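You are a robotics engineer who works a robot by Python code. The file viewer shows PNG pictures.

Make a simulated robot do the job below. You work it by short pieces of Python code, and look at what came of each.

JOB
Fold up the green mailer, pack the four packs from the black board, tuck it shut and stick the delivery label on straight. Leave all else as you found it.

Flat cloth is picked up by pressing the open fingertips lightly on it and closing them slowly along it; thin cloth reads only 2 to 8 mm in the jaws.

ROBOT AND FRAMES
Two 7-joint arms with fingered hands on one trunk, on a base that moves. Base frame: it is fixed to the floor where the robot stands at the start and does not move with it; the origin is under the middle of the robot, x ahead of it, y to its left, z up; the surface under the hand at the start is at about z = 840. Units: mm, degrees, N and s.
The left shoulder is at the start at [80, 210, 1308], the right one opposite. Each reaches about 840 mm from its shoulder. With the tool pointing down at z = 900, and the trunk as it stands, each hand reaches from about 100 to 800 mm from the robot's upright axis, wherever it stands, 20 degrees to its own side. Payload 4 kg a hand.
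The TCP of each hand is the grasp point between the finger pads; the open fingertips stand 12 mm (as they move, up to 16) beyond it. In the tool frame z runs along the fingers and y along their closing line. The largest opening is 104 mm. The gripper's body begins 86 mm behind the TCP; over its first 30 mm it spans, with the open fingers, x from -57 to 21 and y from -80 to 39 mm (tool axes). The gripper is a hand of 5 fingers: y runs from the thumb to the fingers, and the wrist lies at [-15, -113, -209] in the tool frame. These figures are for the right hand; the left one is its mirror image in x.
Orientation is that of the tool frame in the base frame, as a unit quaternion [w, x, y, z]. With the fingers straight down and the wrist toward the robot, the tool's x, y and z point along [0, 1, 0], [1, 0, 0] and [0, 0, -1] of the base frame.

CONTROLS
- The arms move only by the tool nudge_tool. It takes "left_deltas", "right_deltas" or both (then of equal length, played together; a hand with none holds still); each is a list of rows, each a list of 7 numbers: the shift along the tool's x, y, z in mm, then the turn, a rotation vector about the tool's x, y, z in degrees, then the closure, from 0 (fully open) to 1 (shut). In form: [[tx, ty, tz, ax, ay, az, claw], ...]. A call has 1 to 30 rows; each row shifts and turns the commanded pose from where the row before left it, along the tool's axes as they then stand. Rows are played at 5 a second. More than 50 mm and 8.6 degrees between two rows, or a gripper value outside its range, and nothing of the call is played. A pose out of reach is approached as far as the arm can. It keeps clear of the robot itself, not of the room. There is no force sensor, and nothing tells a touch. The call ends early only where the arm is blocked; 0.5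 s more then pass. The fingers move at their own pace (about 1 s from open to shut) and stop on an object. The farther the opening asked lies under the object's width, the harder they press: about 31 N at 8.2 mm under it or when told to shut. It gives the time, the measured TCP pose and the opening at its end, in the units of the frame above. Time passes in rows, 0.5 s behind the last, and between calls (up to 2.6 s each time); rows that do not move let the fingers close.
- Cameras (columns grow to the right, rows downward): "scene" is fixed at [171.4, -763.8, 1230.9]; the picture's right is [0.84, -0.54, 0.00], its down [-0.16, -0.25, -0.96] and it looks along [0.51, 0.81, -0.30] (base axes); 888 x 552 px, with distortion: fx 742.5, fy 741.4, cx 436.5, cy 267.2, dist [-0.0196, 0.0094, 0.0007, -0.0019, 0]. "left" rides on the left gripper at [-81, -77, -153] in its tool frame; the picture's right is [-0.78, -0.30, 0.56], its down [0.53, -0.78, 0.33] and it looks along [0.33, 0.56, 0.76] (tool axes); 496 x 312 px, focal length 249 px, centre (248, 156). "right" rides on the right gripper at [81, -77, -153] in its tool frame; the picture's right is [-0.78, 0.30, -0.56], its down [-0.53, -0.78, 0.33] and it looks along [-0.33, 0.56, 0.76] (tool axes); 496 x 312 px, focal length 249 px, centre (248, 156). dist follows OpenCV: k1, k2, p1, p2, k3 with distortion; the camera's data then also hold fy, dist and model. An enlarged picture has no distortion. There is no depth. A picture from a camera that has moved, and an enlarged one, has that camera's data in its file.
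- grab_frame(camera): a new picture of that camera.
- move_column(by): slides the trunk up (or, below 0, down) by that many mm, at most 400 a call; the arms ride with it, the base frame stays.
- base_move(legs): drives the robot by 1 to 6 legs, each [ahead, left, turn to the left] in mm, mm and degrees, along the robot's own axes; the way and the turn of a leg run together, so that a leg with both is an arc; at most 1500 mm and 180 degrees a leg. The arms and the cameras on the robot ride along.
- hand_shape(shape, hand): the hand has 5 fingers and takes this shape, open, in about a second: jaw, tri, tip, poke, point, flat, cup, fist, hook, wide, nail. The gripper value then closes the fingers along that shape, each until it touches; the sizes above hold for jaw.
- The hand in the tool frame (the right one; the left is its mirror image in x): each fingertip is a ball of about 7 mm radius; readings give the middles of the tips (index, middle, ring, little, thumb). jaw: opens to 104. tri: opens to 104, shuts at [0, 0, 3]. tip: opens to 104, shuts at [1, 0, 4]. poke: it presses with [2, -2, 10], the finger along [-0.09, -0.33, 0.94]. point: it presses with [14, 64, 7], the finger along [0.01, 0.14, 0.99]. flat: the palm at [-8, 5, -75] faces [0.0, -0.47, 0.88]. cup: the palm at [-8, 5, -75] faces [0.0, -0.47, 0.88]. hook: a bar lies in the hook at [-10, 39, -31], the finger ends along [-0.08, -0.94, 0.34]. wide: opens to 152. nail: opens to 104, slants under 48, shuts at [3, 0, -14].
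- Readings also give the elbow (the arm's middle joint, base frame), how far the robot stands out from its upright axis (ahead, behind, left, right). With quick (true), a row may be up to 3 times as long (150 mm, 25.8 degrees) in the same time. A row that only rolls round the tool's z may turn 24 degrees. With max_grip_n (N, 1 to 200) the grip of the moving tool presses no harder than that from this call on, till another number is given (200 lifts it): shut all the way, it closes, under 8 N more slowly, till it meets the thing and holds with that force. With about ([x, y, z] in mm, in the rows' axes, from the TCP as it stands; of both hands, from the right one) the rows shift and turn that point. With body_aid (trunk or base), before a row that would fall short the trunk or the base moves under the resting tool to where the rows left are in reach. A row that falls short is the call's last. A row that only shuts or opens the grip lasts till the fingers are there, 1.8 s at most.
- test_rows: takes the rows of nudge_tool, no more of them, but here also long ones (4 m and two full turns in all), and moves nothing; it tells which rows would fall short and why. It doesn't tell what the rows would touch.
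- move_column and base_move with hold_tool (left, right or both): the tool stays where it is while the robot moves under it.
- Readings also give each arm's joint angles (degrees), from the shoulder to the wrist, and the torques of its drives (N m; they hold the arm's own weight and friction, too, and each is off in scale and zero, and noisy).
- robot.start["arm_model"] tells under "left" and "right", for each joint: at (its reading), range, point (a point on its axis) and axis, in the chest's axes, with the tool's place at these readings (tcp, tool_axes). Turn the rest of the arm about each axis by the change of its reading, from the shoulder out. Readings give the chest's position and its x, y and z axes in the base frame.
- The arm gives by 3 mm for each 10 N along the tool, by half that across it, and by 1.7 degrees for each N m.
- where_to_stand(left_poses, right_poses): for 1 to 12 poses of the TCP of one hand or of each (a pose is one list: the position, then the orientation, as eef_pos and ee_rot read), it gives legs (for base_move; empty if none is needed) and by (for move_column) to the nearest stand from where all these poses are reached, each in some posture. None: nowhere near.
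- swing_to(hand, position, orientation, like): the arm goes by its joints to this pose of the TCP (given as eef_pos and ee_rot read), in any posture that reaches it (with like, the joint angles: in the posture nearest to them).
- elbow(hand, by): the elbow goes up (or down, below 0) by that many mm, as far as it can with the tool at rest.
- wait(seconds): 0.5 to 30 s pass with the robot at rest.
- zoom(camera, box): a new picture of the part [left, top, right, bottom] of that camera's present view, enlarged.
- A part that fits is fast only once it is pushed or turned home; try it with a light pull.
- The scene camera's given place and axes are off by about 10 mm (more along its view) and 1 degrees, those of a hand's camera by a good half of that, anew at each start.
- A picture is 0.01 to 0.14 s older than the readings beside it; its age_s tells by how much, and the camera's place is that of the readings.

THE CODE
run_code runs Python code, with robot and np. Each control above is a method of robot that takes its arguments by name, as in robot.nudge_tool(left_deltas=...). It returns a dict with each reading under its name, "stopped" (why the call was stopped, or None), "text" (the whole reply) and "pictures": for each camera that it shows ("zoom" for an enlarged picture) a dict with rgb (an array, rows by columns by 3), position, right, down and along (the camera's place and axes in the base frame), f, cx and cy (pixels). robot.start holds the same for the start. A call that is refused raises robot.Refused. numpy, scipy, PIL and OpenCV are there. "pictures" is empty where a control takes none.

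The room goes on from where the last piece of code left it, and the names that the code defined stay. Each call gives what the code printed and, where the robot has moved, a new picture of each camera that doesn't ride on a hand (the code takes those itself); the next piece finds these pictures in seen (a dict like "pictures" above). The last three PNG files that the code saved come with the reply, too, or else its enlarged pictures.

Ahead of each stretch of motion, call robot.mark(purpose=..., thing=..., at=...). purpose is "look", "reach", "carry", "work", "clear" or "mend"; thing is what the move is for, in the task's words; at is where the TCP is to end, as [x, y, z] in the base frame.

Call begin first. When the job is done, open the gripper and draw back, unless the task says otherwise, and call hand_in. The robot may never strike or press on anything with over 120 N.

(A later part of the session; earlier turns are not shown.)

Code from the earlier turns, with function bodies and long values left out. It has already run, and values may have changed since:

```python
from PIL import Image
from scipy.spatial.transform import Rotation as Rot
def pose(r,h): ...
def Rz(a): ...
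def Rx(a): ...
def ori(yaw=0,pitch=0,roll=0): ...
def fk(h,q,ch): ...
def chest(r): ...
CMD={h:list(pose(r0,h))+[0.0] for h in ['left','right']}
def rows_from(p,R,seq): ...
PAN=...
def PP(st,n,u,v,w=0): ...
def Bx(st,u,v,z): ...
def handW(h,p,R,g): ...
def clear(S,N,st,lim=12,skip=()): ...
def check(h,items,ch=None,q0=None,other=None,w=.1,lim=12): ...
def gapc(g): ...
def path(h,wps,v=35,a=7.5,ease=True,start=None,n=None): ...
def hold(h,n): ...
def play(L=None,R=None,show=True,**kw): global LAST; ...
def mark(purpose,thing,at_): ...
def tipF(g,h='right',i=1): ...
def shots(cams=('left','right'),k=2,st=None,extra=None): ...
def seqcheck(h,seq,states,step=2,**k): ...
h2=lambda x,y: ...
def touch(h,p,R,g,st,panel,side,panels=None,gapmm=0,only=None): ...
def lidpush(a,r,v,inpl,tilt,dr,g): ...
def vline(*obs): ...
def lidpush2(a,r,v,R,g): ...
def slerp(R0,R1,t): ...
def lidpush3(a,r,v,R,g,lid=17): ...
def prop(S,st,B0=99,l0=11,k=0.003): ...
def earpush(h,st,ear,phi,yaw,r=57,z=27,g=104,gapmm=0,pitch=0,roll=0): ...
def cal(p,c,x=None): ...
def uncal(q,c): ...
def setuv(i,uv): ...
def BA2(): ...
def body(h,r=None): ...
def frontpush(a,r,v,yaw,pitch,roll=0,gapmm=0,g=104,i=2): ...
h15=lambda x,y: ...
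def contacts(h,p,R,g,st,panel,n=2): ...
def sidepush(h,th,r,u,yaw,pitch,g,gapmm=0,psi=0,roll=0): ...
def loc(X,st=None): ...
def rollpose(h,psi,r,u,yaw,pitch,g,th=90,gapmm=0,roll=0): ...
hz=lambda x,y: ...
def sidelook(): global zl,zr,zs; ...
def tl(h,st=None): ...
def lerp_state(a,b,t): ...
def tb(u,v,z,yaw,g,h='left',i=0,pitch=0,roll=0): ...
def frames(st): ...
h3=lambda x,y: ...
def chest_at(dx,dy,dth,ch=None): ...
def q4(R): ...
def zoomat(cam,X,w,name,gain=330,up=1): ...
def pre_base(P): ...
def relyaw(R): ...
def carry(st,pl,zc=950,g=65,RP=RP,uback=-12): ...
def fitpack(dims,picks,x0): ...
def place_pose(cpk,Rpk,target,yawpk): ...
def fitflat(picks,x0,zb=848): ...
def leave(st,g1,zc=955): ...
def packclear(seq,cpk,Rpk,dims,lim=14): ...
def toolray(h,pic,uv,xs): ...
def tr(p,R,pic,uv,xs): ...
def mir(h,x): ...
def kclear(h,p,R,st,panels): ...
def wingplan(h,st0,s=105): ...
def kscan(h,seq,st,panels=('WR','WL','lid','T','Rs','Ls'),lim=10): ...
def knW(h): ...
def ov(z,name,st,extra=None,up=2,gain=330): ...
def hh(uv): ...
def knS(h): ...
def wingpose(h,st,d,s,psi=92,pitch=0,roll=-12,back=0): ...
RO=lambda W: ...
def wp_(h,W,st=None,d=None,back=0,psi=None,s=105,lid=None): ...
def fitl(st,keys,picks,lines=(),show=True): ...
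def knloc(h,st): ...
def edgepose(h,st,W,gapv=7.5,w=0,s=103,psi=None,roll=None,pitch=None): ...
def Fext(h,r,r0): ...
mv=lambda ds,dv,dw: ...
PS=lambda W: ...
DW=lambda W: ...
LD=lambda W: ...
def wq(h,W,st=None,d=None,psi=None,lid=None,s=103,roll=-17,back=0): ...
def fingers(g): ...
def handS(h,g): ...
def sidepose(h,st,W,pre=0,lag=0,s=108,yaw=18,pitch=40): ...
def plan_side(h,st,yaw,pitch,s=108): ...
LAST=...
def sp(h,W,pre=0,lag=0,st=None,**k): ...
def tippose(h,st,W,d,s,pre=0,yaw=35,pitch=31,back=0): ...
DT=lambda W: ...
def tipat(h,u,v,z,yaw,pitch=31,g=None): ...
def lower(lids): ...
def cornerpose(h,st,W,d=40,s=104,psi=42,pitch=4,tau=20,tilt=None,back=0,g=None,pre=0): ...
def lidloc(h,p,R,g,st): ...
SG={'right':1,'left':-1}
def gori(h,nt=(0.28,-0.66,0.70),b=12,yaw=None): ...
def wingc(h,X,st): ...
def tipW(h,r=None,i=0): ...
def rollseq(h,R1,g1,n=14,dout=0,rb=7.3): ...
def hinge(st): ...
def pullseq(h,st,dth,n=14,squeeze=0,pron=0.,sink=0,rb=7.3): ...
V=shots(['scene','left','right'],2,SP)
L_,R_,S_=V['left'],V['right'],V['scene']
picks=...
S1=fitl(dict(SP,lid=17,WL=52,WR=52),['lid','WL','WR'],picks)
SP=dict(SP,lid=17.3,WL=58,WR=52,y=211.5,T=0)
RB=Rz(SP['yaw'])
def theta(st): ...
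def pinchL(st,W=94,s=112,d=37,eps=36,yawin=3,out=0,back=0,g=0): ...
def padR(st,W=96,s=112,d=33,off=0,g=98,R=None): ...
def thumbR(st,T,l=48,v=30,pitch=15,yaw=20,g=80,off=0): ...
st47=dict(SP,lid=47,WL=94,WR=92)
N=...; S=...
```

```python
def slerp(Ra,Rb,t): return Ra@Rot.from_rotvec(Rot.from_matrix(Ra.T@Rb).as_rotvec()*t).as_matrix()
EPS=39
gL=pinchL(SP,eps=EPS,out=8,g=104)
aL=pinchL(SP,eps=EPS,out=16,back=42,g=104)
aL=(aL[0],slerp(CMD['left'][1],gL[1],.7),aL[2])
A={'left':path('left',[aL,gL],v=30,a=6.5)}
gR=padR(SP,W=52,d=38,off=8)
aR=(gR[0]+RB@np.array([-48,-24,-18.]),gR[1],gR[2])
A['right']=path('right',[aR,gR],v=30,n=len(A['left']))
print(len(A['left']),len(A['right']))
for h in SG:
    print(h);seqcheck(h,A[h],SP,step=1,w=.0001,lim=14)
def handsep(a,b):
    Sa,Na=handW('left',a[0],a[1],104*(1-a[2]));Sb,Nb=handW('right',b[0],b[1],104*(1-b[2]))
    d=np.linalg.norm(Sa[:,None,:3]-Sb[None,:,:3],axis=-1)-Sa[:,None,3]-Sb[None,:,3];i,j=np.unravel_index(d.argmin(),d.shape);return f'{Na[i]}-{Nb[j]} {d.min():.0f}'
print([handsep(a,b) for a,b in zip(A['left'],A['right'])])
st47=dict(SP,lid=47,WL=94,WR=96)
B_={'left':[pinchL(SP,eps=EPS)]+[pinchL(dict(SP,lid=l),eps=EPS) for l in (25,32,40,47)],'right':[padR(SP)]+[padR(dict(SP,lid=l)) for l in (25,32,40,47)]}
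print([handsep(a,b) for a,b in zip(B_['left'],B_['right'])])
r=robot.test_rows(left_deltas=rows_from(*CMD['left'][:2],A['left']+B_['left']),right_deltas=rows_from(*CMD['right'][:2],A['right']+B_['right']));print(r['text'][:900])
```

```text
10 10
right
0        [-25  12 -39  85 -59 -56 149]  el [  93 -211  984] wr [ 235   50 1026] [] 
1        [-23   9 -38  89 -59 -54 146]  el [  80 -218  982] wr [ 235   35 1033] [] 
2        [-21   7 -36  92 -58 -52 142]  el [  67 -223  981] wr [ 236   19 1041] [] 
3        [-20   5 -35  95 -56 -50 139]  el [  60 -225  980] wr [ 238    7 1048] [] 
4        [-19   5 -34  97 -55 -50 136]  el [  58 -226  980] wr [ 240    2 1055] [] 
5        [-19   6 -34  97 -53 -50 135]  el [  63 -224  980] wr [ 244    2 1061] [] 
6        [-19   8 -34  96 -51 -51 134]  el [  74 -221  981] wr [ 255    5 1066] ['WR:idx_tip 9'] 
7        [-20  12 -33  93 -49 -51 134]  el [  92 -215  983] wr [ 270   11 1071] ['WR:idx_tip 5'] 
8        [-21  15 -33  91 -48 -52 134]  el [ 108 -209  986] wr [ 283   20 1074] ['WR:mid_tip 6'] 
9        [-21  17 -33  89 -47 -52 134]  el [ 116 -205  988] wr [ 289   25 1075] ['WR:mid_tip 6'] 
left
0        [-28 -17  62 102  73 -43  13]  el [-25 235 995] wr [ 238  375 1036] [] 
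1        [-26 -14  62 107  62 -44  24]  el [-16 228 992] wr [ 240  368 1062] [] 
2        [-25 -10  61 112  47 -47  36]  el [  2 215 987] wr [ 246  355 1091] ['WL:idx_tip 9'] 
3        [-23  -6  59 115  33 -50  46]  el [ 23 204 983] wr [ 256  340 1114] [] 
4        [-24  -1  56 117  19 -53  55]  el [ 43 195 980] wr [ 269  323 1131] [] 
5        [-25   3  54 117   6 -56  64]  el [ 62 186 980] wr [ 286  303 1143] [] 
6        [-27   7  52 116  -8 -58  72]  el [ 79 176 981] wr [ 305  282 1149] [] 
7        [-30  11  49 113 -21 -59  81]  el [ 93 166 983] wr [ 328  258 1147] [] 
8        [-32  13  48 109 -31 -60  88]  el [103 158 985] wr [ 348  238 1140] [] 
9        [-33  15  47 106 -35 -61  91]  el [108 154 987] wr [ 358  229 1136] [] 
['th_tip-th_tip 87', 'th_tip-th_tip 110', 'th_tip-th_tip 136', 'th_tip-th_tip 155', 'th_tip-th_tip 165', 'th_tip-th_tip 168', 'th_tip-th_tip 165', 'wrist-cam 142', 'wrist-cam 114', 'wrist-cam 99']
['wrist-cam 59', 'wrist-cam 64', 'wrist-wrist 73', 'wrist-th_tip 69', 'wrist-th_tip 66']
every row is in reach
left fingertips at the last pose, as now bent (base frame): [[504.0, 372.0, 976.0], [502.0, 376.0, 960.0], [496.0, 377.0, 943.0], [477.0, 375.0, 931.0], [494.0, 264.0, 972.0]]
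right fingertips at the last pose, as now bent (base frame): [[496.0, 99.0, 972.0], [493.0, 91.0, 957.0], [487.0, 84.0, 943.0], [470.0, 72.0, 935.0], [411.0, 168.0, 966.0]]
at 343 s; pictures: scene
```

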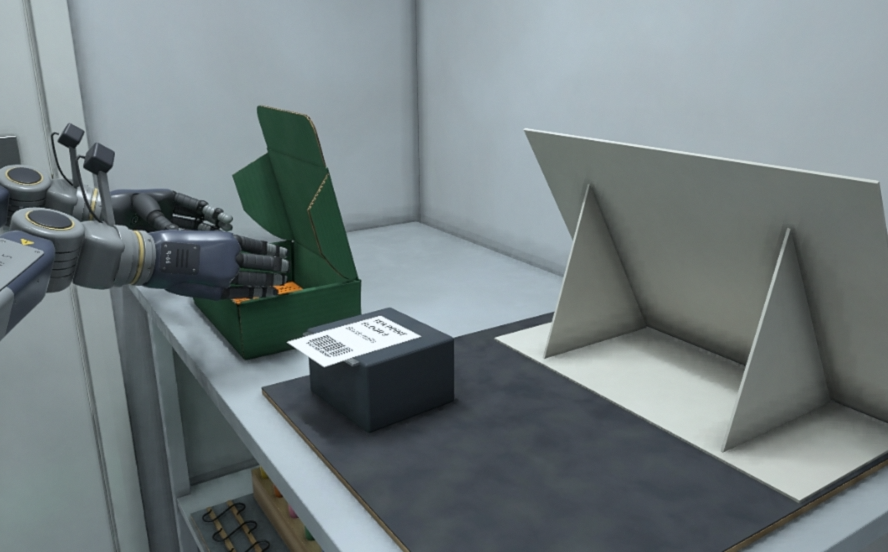

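```python
aL=pinchL(SP,eps=EPS,out=21,back=46,g=104);aL=(aL[0],slerp(CMD['left'][1],gL[1],.7),aL[2])
aR=(gR[0]+RB@np.array([-46,-30,-18.]),gR[1],gR[2])
A={'left':path('left',[aL,gL],v=30,a=6.5)};A['right']=path('right',[aR,gR],v=30,n=len(A['left']))
mark('mend','lid wings of the green mailer: take hold of them anew',gL[0])
r=play(L=A['left'],R=A['right'])
V=shots(['scene','left','right'],2,SP)
```

```text
rows 10 t 345.9 chest [-21.9, -4.1, 1278.4] 
left pos [ 538.5  327.3 1017.4] err [-0.1 -1.5  0.7] rot err [ 0.3 -0.3  0.2] gap 100.9 q [-40.2, 16.0, 55.7, 107.4, -36.2, -59.6, 89.2] el [106.7, 138.2, 991.3]
   tips [[-5.7, 56.5, 3.5], [10.7, 59.3, 4.4], [28.6, 60.6, -0.8], [42.8, 56.9, -19.2], [0.0, -59.4, 2.1]] tq [-0.33, 3.72, -1.36, 6.65, -0.48, 1.06, -0.07]
right pos [ 506.5   95.9 1013.3] err [-1.5 -0.9 -0.5] rot err [-0.1 -0.   0.1] gap 96.8 q [-18.3, 16.6, -36.8, 89.9, -47.2, -53.1, 135.0] el [117.1, -211.0, 986.2]
   tips [[5.7, 56.2, 3.4], [-11.7, 56.4, 4.0], [-26.8, 56.1, 0.3], [-43.5, 51.3, -15.9], [0.3, -56.8, 2.3]] tq [0.68, 8.31, 0.73, 6.1, -0.9, 0.64, -0.17]
at 346 s; pictures: scene, scene.png, left.png, right.png
```

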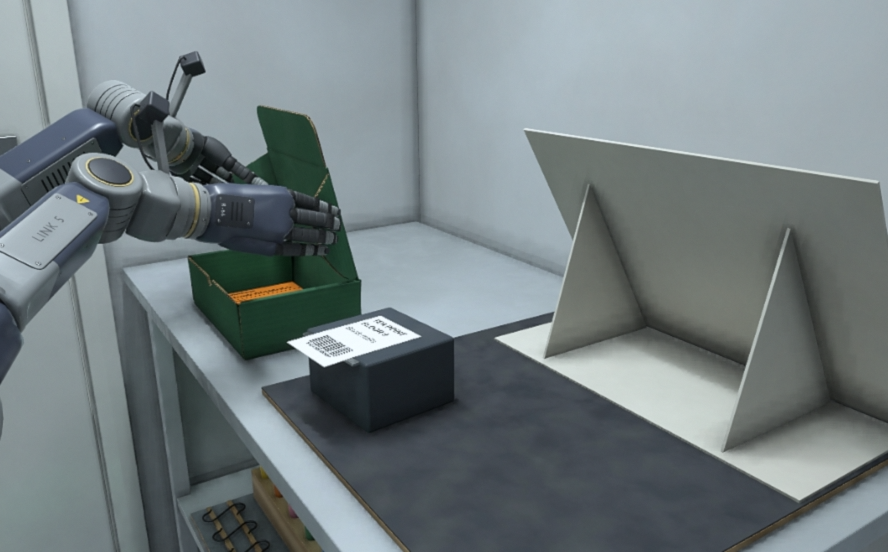

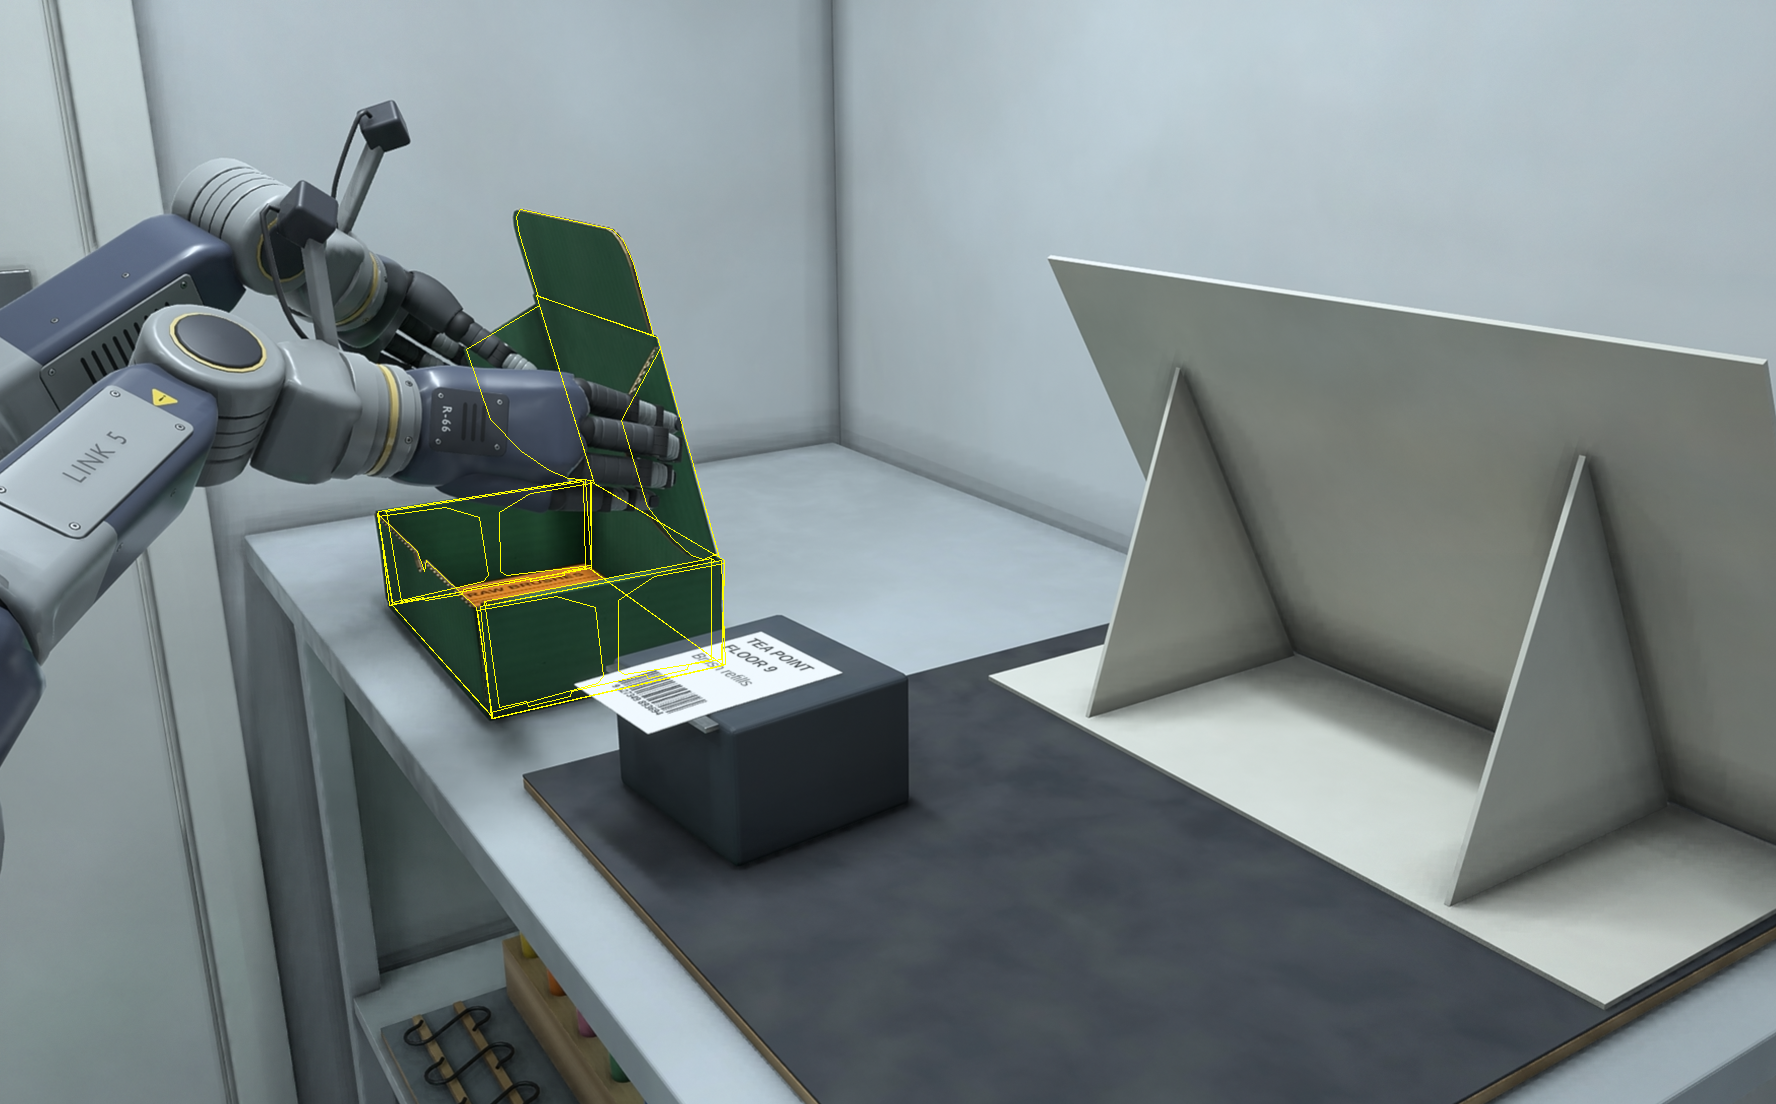

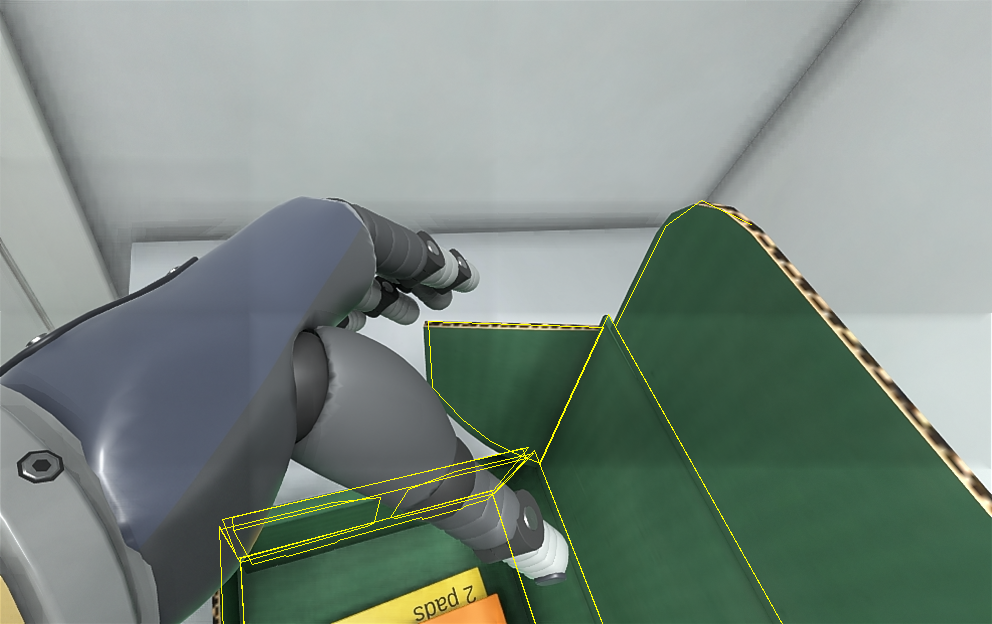

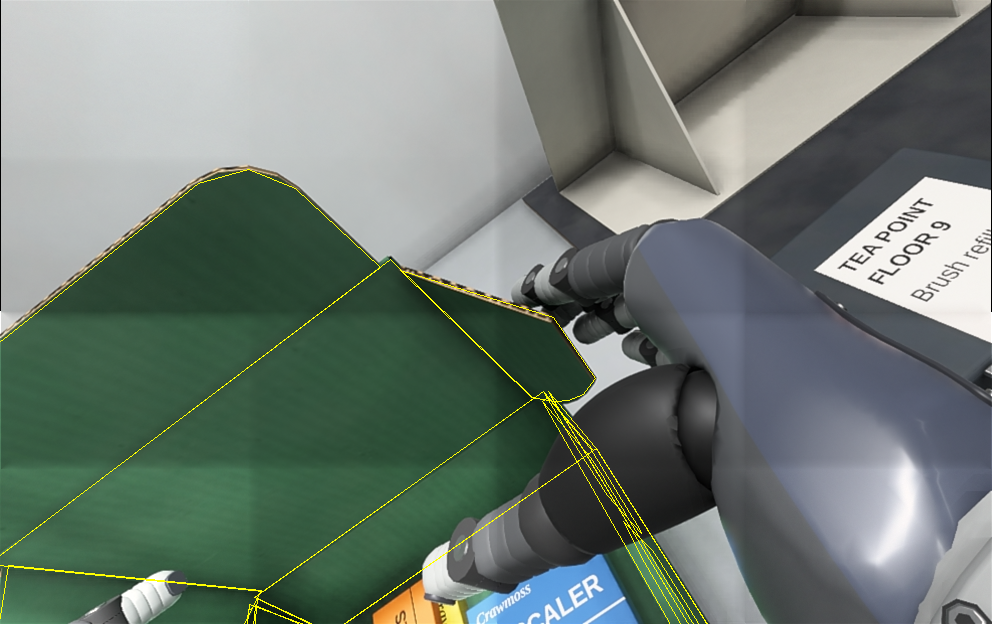

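```python
gs=[91,78,65,52,39,26,13,0,0];outs=[6,3,1,0,0,0,0,0,0]
Ls=[pinchL(SP,eps=EPS,out=o,g=g) for o,g in zip(outs,gs)]
Rs=[padR(SP,W=52,d=38,off=5)]+[padR(SP,W=w,d=38-5*(w-52)/44) for w in (52,58,66,73,80,87,93,96)]
mark('work','lid wings of the green mailer: fold them in',Ls[-1][0])
r=play(L=Ls,R=Rs)
SP=dict(SP,WL=94,WR=96)
for h in SG: print(h,loc(tipW(h)).round(1),wingc(h,tipW(h),SP),wingc(h,tipW(h,i=1),SP),wingc(h,tipW(h,i=4),SP))
V=shots(['scene','left','right'],2,SP)
```

```text
rows 9 t 348.2 chest [-21.7, -4.2, 1278.4] 
left pos [ 537.9  320.2 1017.7] err [-0.6 -0.6  1. ] rot err [ 0.3 -0.3  0.2] gap 30.7 q [-41.4, 15.9, 55.2, 107.5, -37.6, -60.3, 90.8] el [102.7, 140.3, 986.6]
   tips [[-4.8, 21.7, 3.6], [11.4, 31.4, 4.4], [27.4, 41.9, 0.2], [42.8, 8.3, -12.0], [-0.1, -19.8, 2.8]] tq [-1.68, 3.79, -1.55, 6.55, -0.34, 1.07, -0.03]
right pos [ 494.   127.9 1009.2] err [-1.6 -0.7 -1.6] rot err [-0.1  0.1 -0.1] gap 95.1 q [-24.0, 19.9, -37.9, 86.0, -49.5, -58.0, 140.5] el [133.3, -198.9, 992.8]
   tips [[6.1, 56.2, 2.9], [-11.7, 56.4, 4.0], [-26.8, 56.1, 0.3], [-43.3, 52.1, -16.0], [0.3, -56.8, 2.3]] tq [-0.62, 9.45, 0.0, 6.11, -0.83, 0.93, -0.21]
right [  23.8 -117.3  172.8] [111.2  34.9  -9. ] [ 95.4  41.6 -14.1] [125.1 127.7  54.2]
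left [ 26.  130.5 177.2] [115.   31.1 -20.7] [103.8  42.1 -31.2] [114.1  39.4  20.2]
at 349 s; pictures: scene, scene.png, left.png, right.png
```

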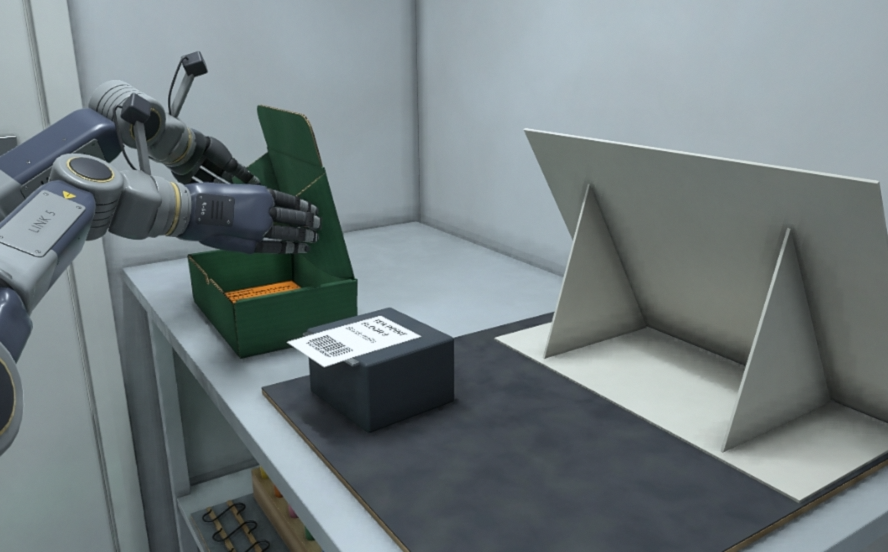

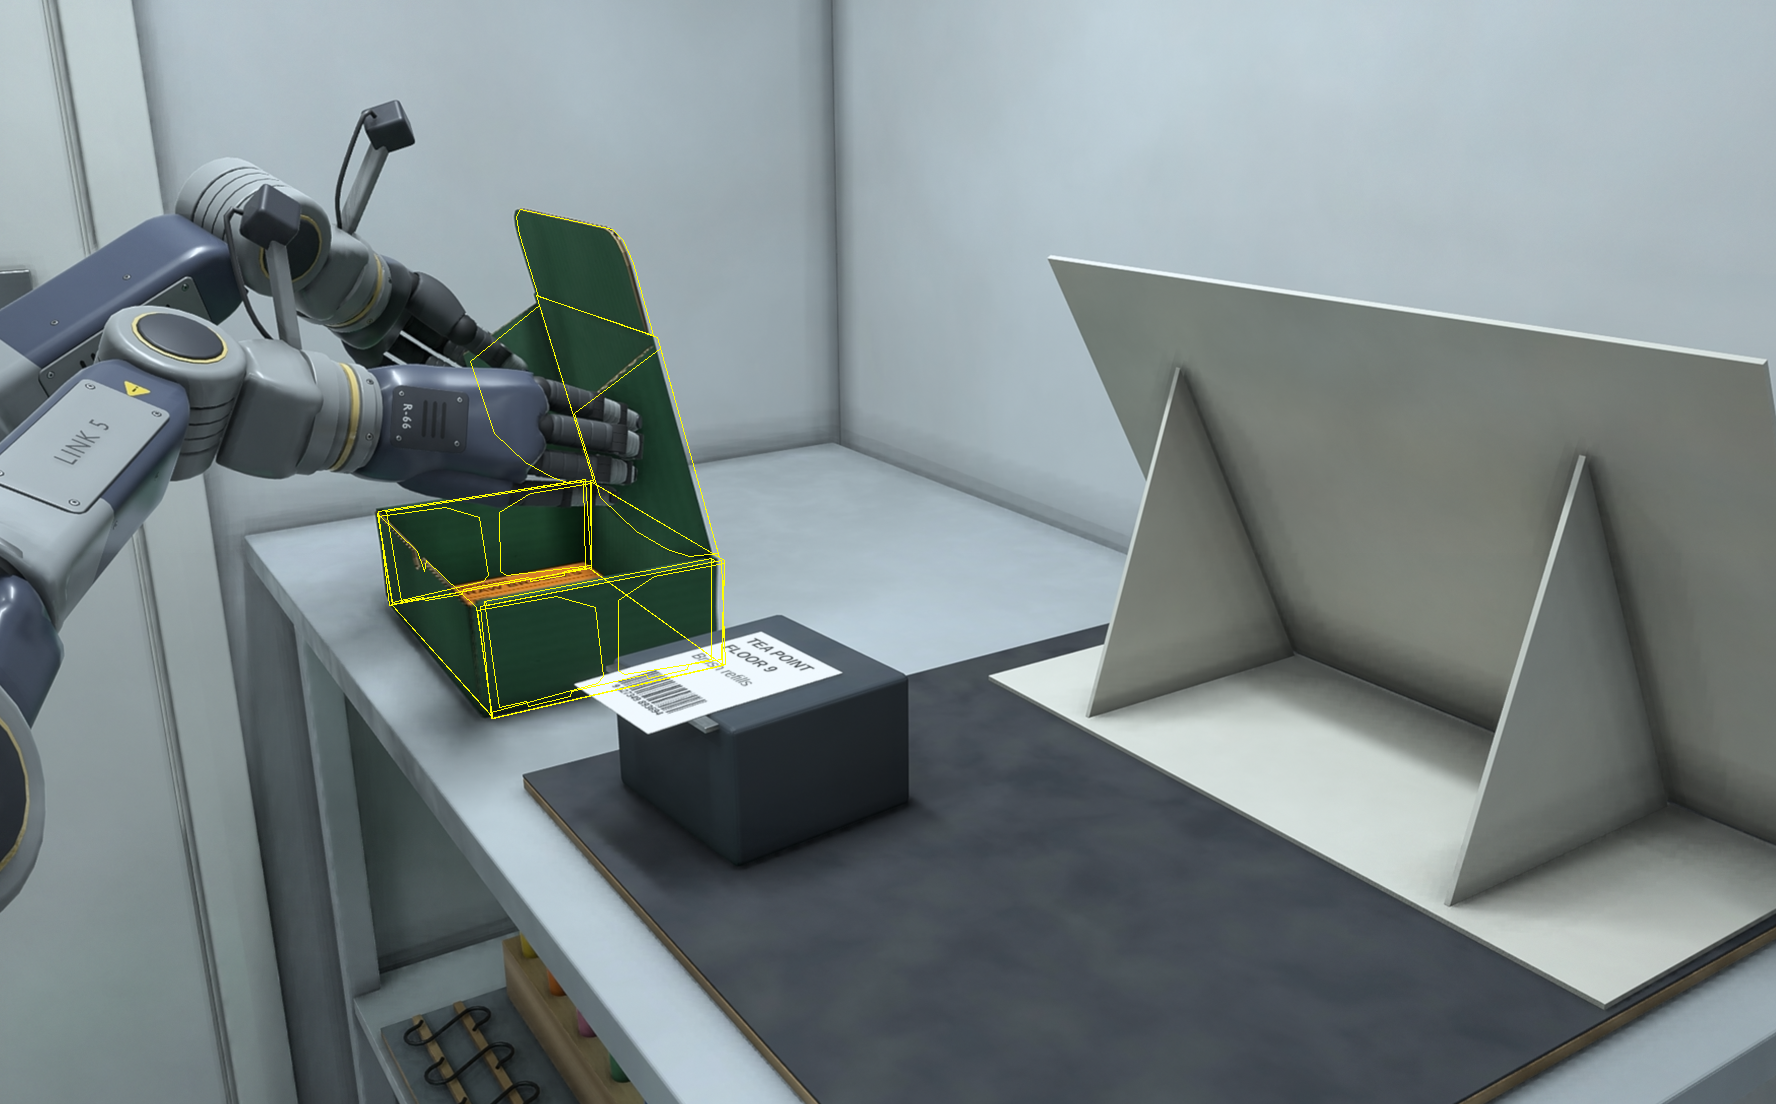

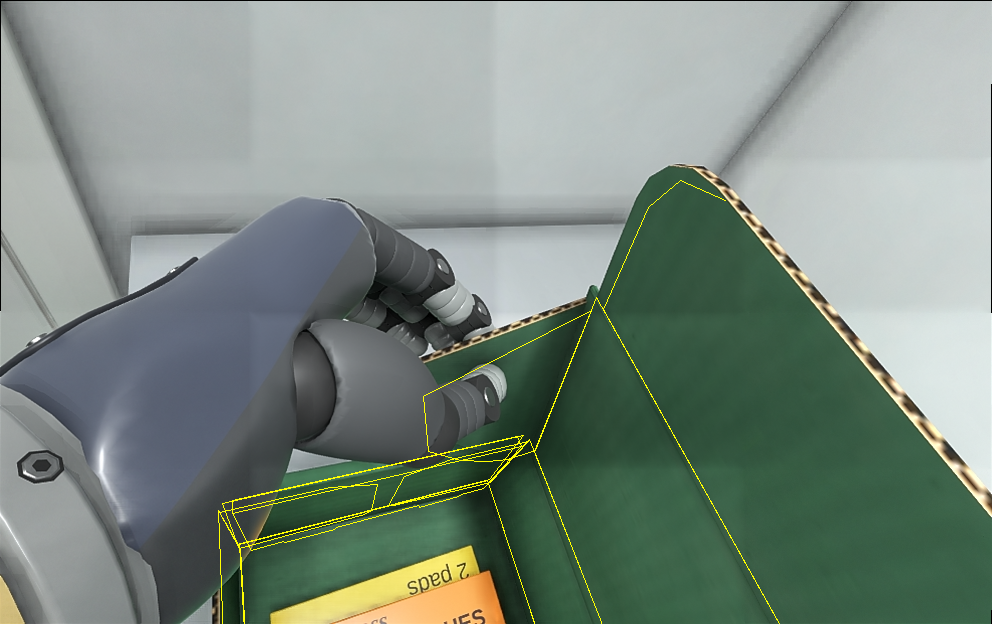

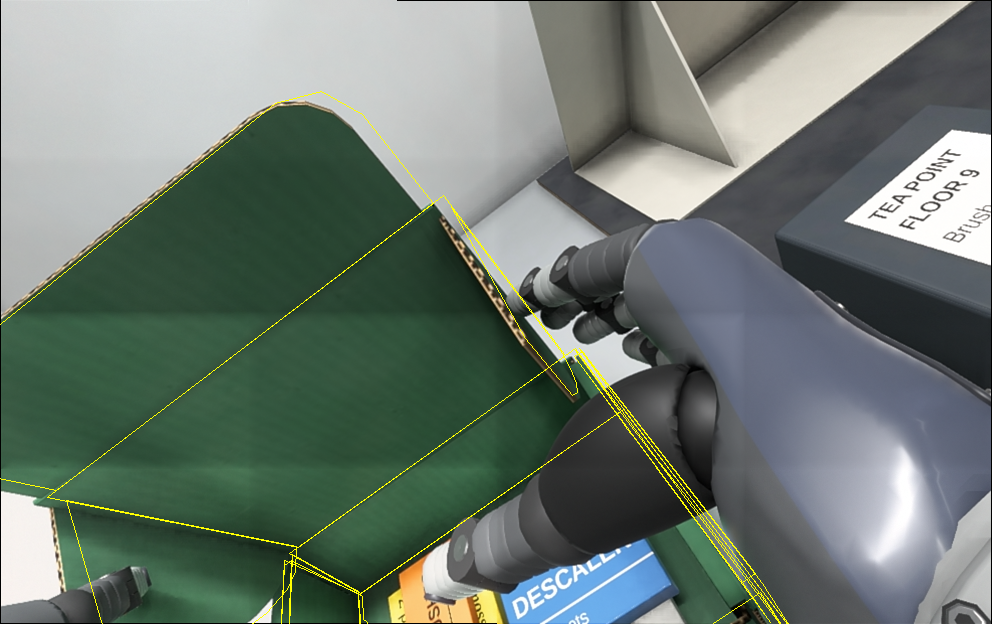

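```python
V=shots(['left','right'],2,SP)
r=robot.test_rows(left_deltas=[[0,0,0,0,0,0,1]]);print(r['text'][:600])
print(loc(LAST['left_eef_pos']))
```

```text
every row is in reach
left fingertips at the last pose, as now bent (base frame): [[546.0, 338.0, 1019.0], [535.0, 348.0, 1005.0], [523.0, 361.0, 993.0], [504.0, 340.0, 989.0], [538.0, 323.0, 1018.0]]
[ 19.41514803 109.00001343 176.2       ]
at 349 s; pictures: scene, left.png, right.png
```

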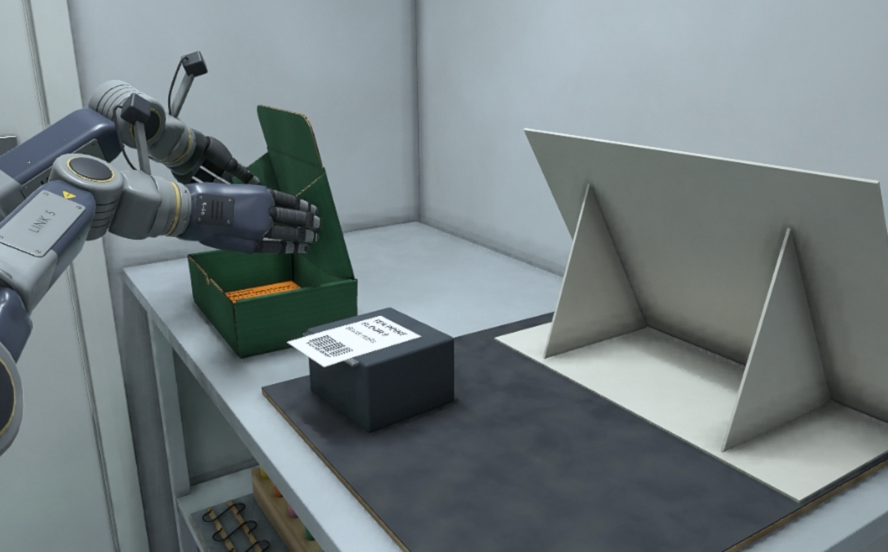

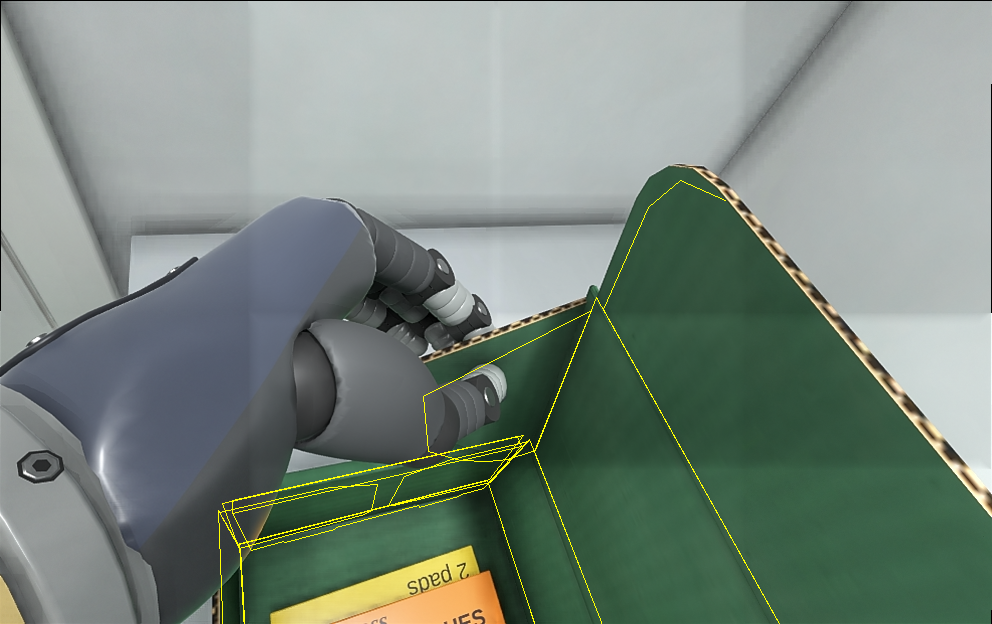

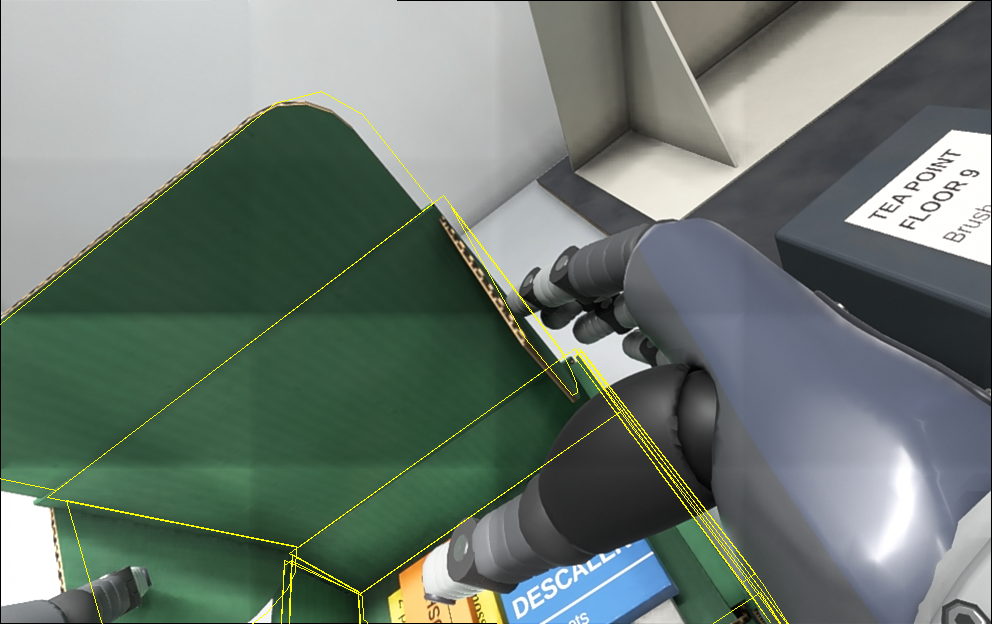

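```python
Z2=zoomat('left',np.array(LAST['left_eef_pos']),130,'z2.png',up=2)
Z3=zoomat('scene',Bx(SP,0,0,60),220,'z3.png',up=2)
V.update(shots(['scene'],2,None))
Z1=zoomat('right',PP(SP,'WR',235,-140),150,'z1.png',up=2)
import os,time
for n in ('z2.png','z3.png','z1.png'): Image.open(n).save(n)
```

```text
at 349 s; pictures: z2.png, z3.png, z1.png
```

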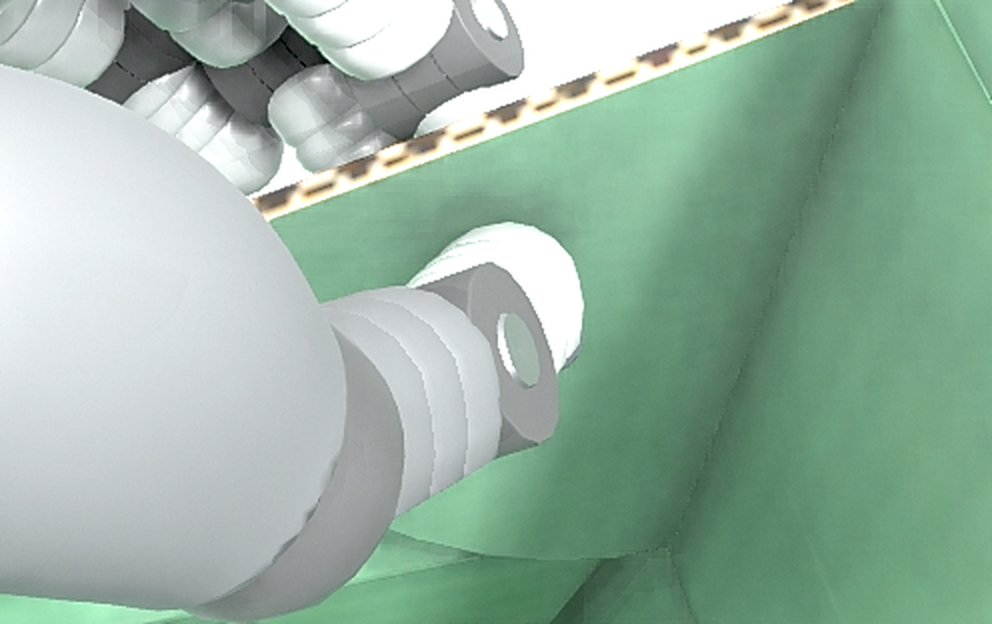

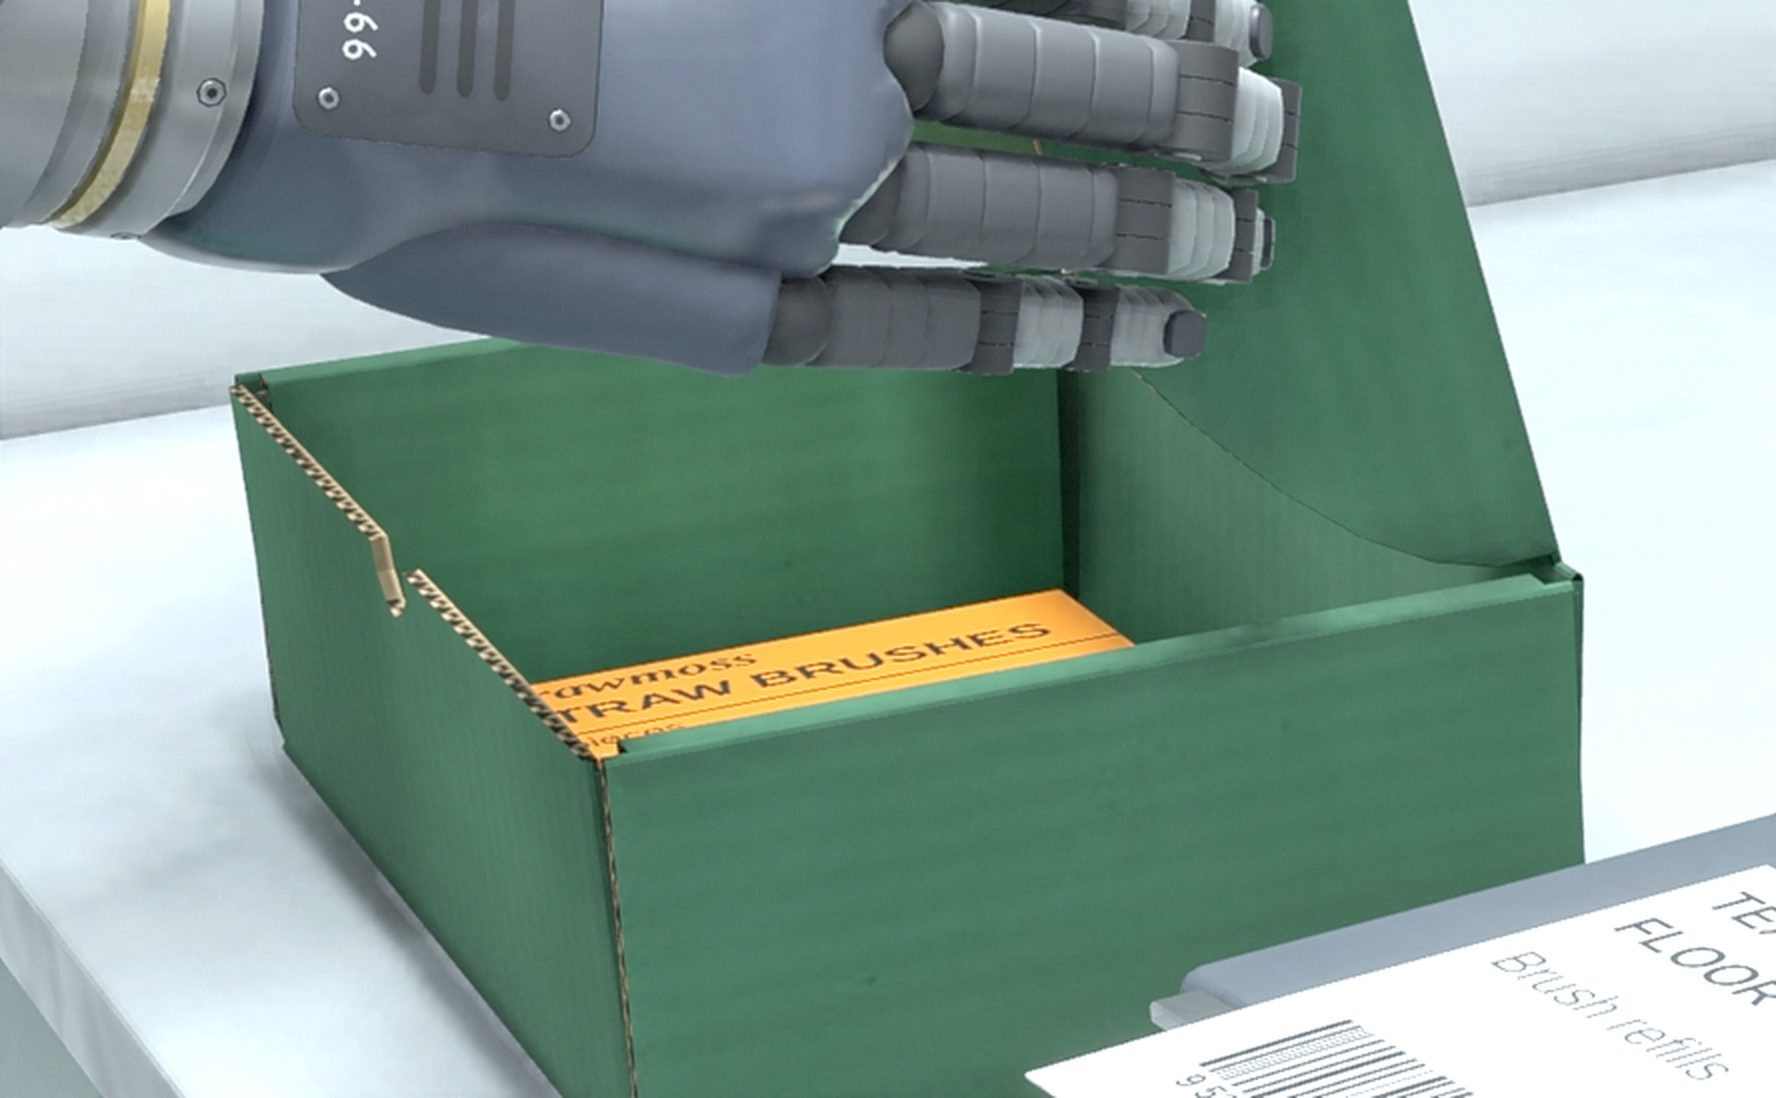

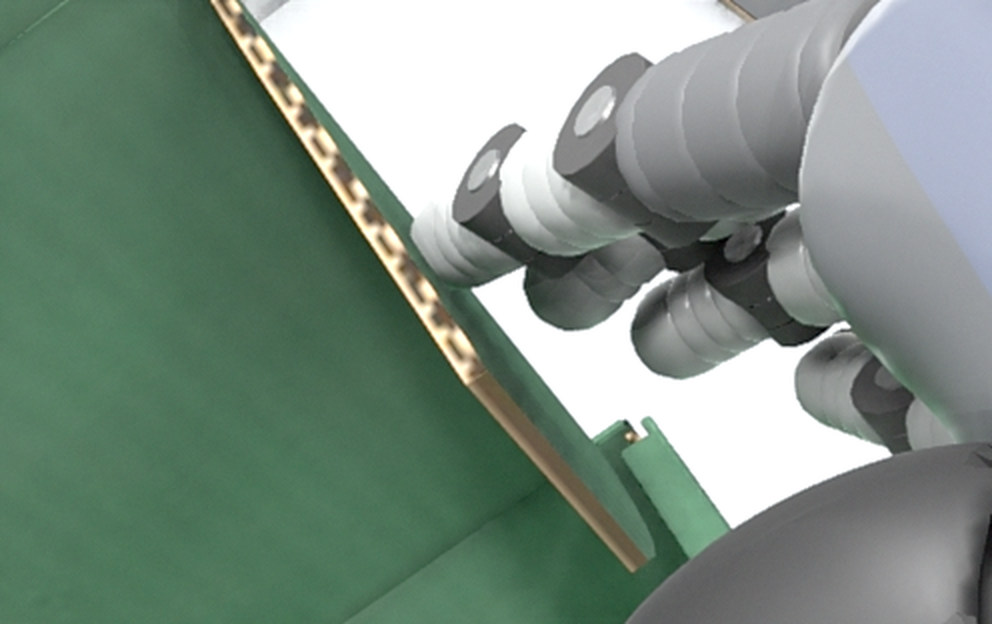

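```python
L_,R_,S_=V['left'],V['right'],V['scene']
picks=[('lid',(307,112.5),L_,(593,287)),('WL',(299.5,112),L_,(587,299)),
('lid',(307,112.5),R_,(35,501)),('WL',(299.5,112),R_,(52,508)),('WR',(299.5,-112),R_,(441,216)),('WR',(277.5,-176,0),Z1,hh((476,375))),('WR',(220,-176,0),Z1,hh((641,567))),
('F',(-152,120.5),Z3,hh((235,386))),('F',(-152,-120.5),Z3,hh((596,760))),('F',(-152,11),Z3,hh((378,536))),('F',(-152,-11),Z3,hh((414,574))),('B',(152,-120.5),Z3,hh((1579,578))),('B',(152,-120.5),Z1,hh((629,424))),('lid',(307,-112.5),S_,(652,335))]
lines=[('WL',(299.5,112,0),(277.5,176,0),Z2,hh((262,209))),('WL',(299.5,112,0),(277.5,176,0),Z2,hh((600,82))),('WL',(299.5,112,0),(277.5,176,0),R_,(62,585))]
S1=fitl(SP,['x','y','yaw','lid','WL','WR'],picks,lines)
tips=np.array([[546.0, 338.0, 1019.0], [535.0, 348.0, 1005.0], [523.0, 361.0, 993.0], [504.0, 340.0, 989.0], [538.0, 323.0, 1018.0]])
print([wingc('left',t,S1) for t in tips], wingc('right',tipW('right'),S1))
p,R=pose(LAST,'left');print(((tips-p)@R).round(1))
```

```text
{'x': 513.23, 'y': 218.1, 'yaw': -1.41, 'lid': 15.94, 'WL': 87.64, 'WR': 90.46} res [2.1 0.8 3.1 4.6 1.8 1.3 1.1 1.4 0.9 0.8 0.1 1.2 0.9 1.6] [-0.5 -0.5  1.6]
[array([113.6,  31.8,  -7.4]), array([102.3,  46.1, -16.5]), array([ 93.1,  61.1, -28.6]), array([93. , 79.1, -6.4]), array([114.2,  38.8,   8.1])] [109.3  33.4 -11.8]
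[[ -5.8  18.2   4.6]
 [ 12.2  27.9   3.8]
 [ 29.1  40.6   0.8]
 [ 43.6  18.7 -10.6]
 [ -0.3   2.8  -0.3]]
at 349 s; pictures: none, as the robot has not moved
```

```python
SP=S1;RB=Rz(SP['yaw'])
def rigid(h,st,dth,n,squeeze=0,frac=1.):
    p0,R0,c0=CMD[h];H=hinge(st);ax=RB@[0,1.,0];N=RB@np.array([0,SG[h],0.])
    wg=np.ones(n)
    if n>4: wg[0]=wg[-1]=.35;wg[1]=wg[-2]=.75
    T=np.cumsum(wg)/wg.sum();out=[]
    for t in T:
        Q=Rot.from_rotvec(-ax*np.radians(dth*t)).as_matrix()
        out.append((H+Q@(p0-H)+N*squeeze*min(1,t*2),Rot.from_rotvec(-ax*np.radians(dth*t*frac)).as_matrix()@R0,c0))
    return out
SQ={'left':rigid('left',SP,6,4,squeeze=5.5),'right':pullseq('right',SP,6,n=4,squeeze=3.5)}
mark('work','lid of the green mailer: draw it down with the wings inside',SQ['left'][-1][0])
r=play(L=SQ['left'],R=SQ['right'])
SP=dict(SP,lid=SP['lid']+6,WL=95,WR=95)
for h in SG: print(h,loc(tipW(h)).round(1),wingc(h,tipW(h),SP),wingc(h,tipW(h,i=1),SP),wingc(h,tipW(h,i=4),SP))
V=shots(['scene','left','right'],2,SP)
```

```text
rows 4 t 350.6 chest [-22.4, -3.9, 1278.4] 
left pos [ 527.8  315.9 1009.4] err [-0.2  0.4 -0.3] rot err [ 0.2 -0.3  0.3] gap 15.7 q [-47.0, 5.7, 55.7, 108.8, -38.2, -55.7, 105.2] el [64.8, 177.2, 981.5]
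   tips [[-5.5, 18.1, 4.7], [11.2, 22.1, 2.4], [28.4, 23.7, -0.1], [43.0, 20.5, -12.3], [-1.4, 7.0, -3.3]] tq [-2.96, 2.34, -1.88, 6.32, -0.08, 1.01, -0.04]
right pos [ 482.7  131.2 1005. ] err [-2.7 -1.1  0.4] rot err [-0.1 -0.2 -0.1] gap 95.4 q [-24.9, 18.8, -38.4, 86.1, -51.4, -58.7, 142.2] el [129.9, -200.2, 990.7]
   tips [[4.7, 49.1, 4.5], [-11.7, 56.4, 4.0], [-26.8, 56.1, 0.3], [-43.3, 52.1, -16.0], [0.3, -56.8, 2.3]] tq [-0.33, 8.14, -0.31, 5.57, -0.68, 1.03, -0.17]
right [  12.6 -115.2  166.9] [111.5  38.6  -6.6] [ 96.8  40.9 -16.6] [132.5 124.1  52.5]
left [ 19.6 116.1 169.7] [112.   31.1  -6.8] [102.8  44.7 -12. ] [115.8  40.5   3.2]
at 351 s; pictures: scene, scene.png, left.png, right.png
```

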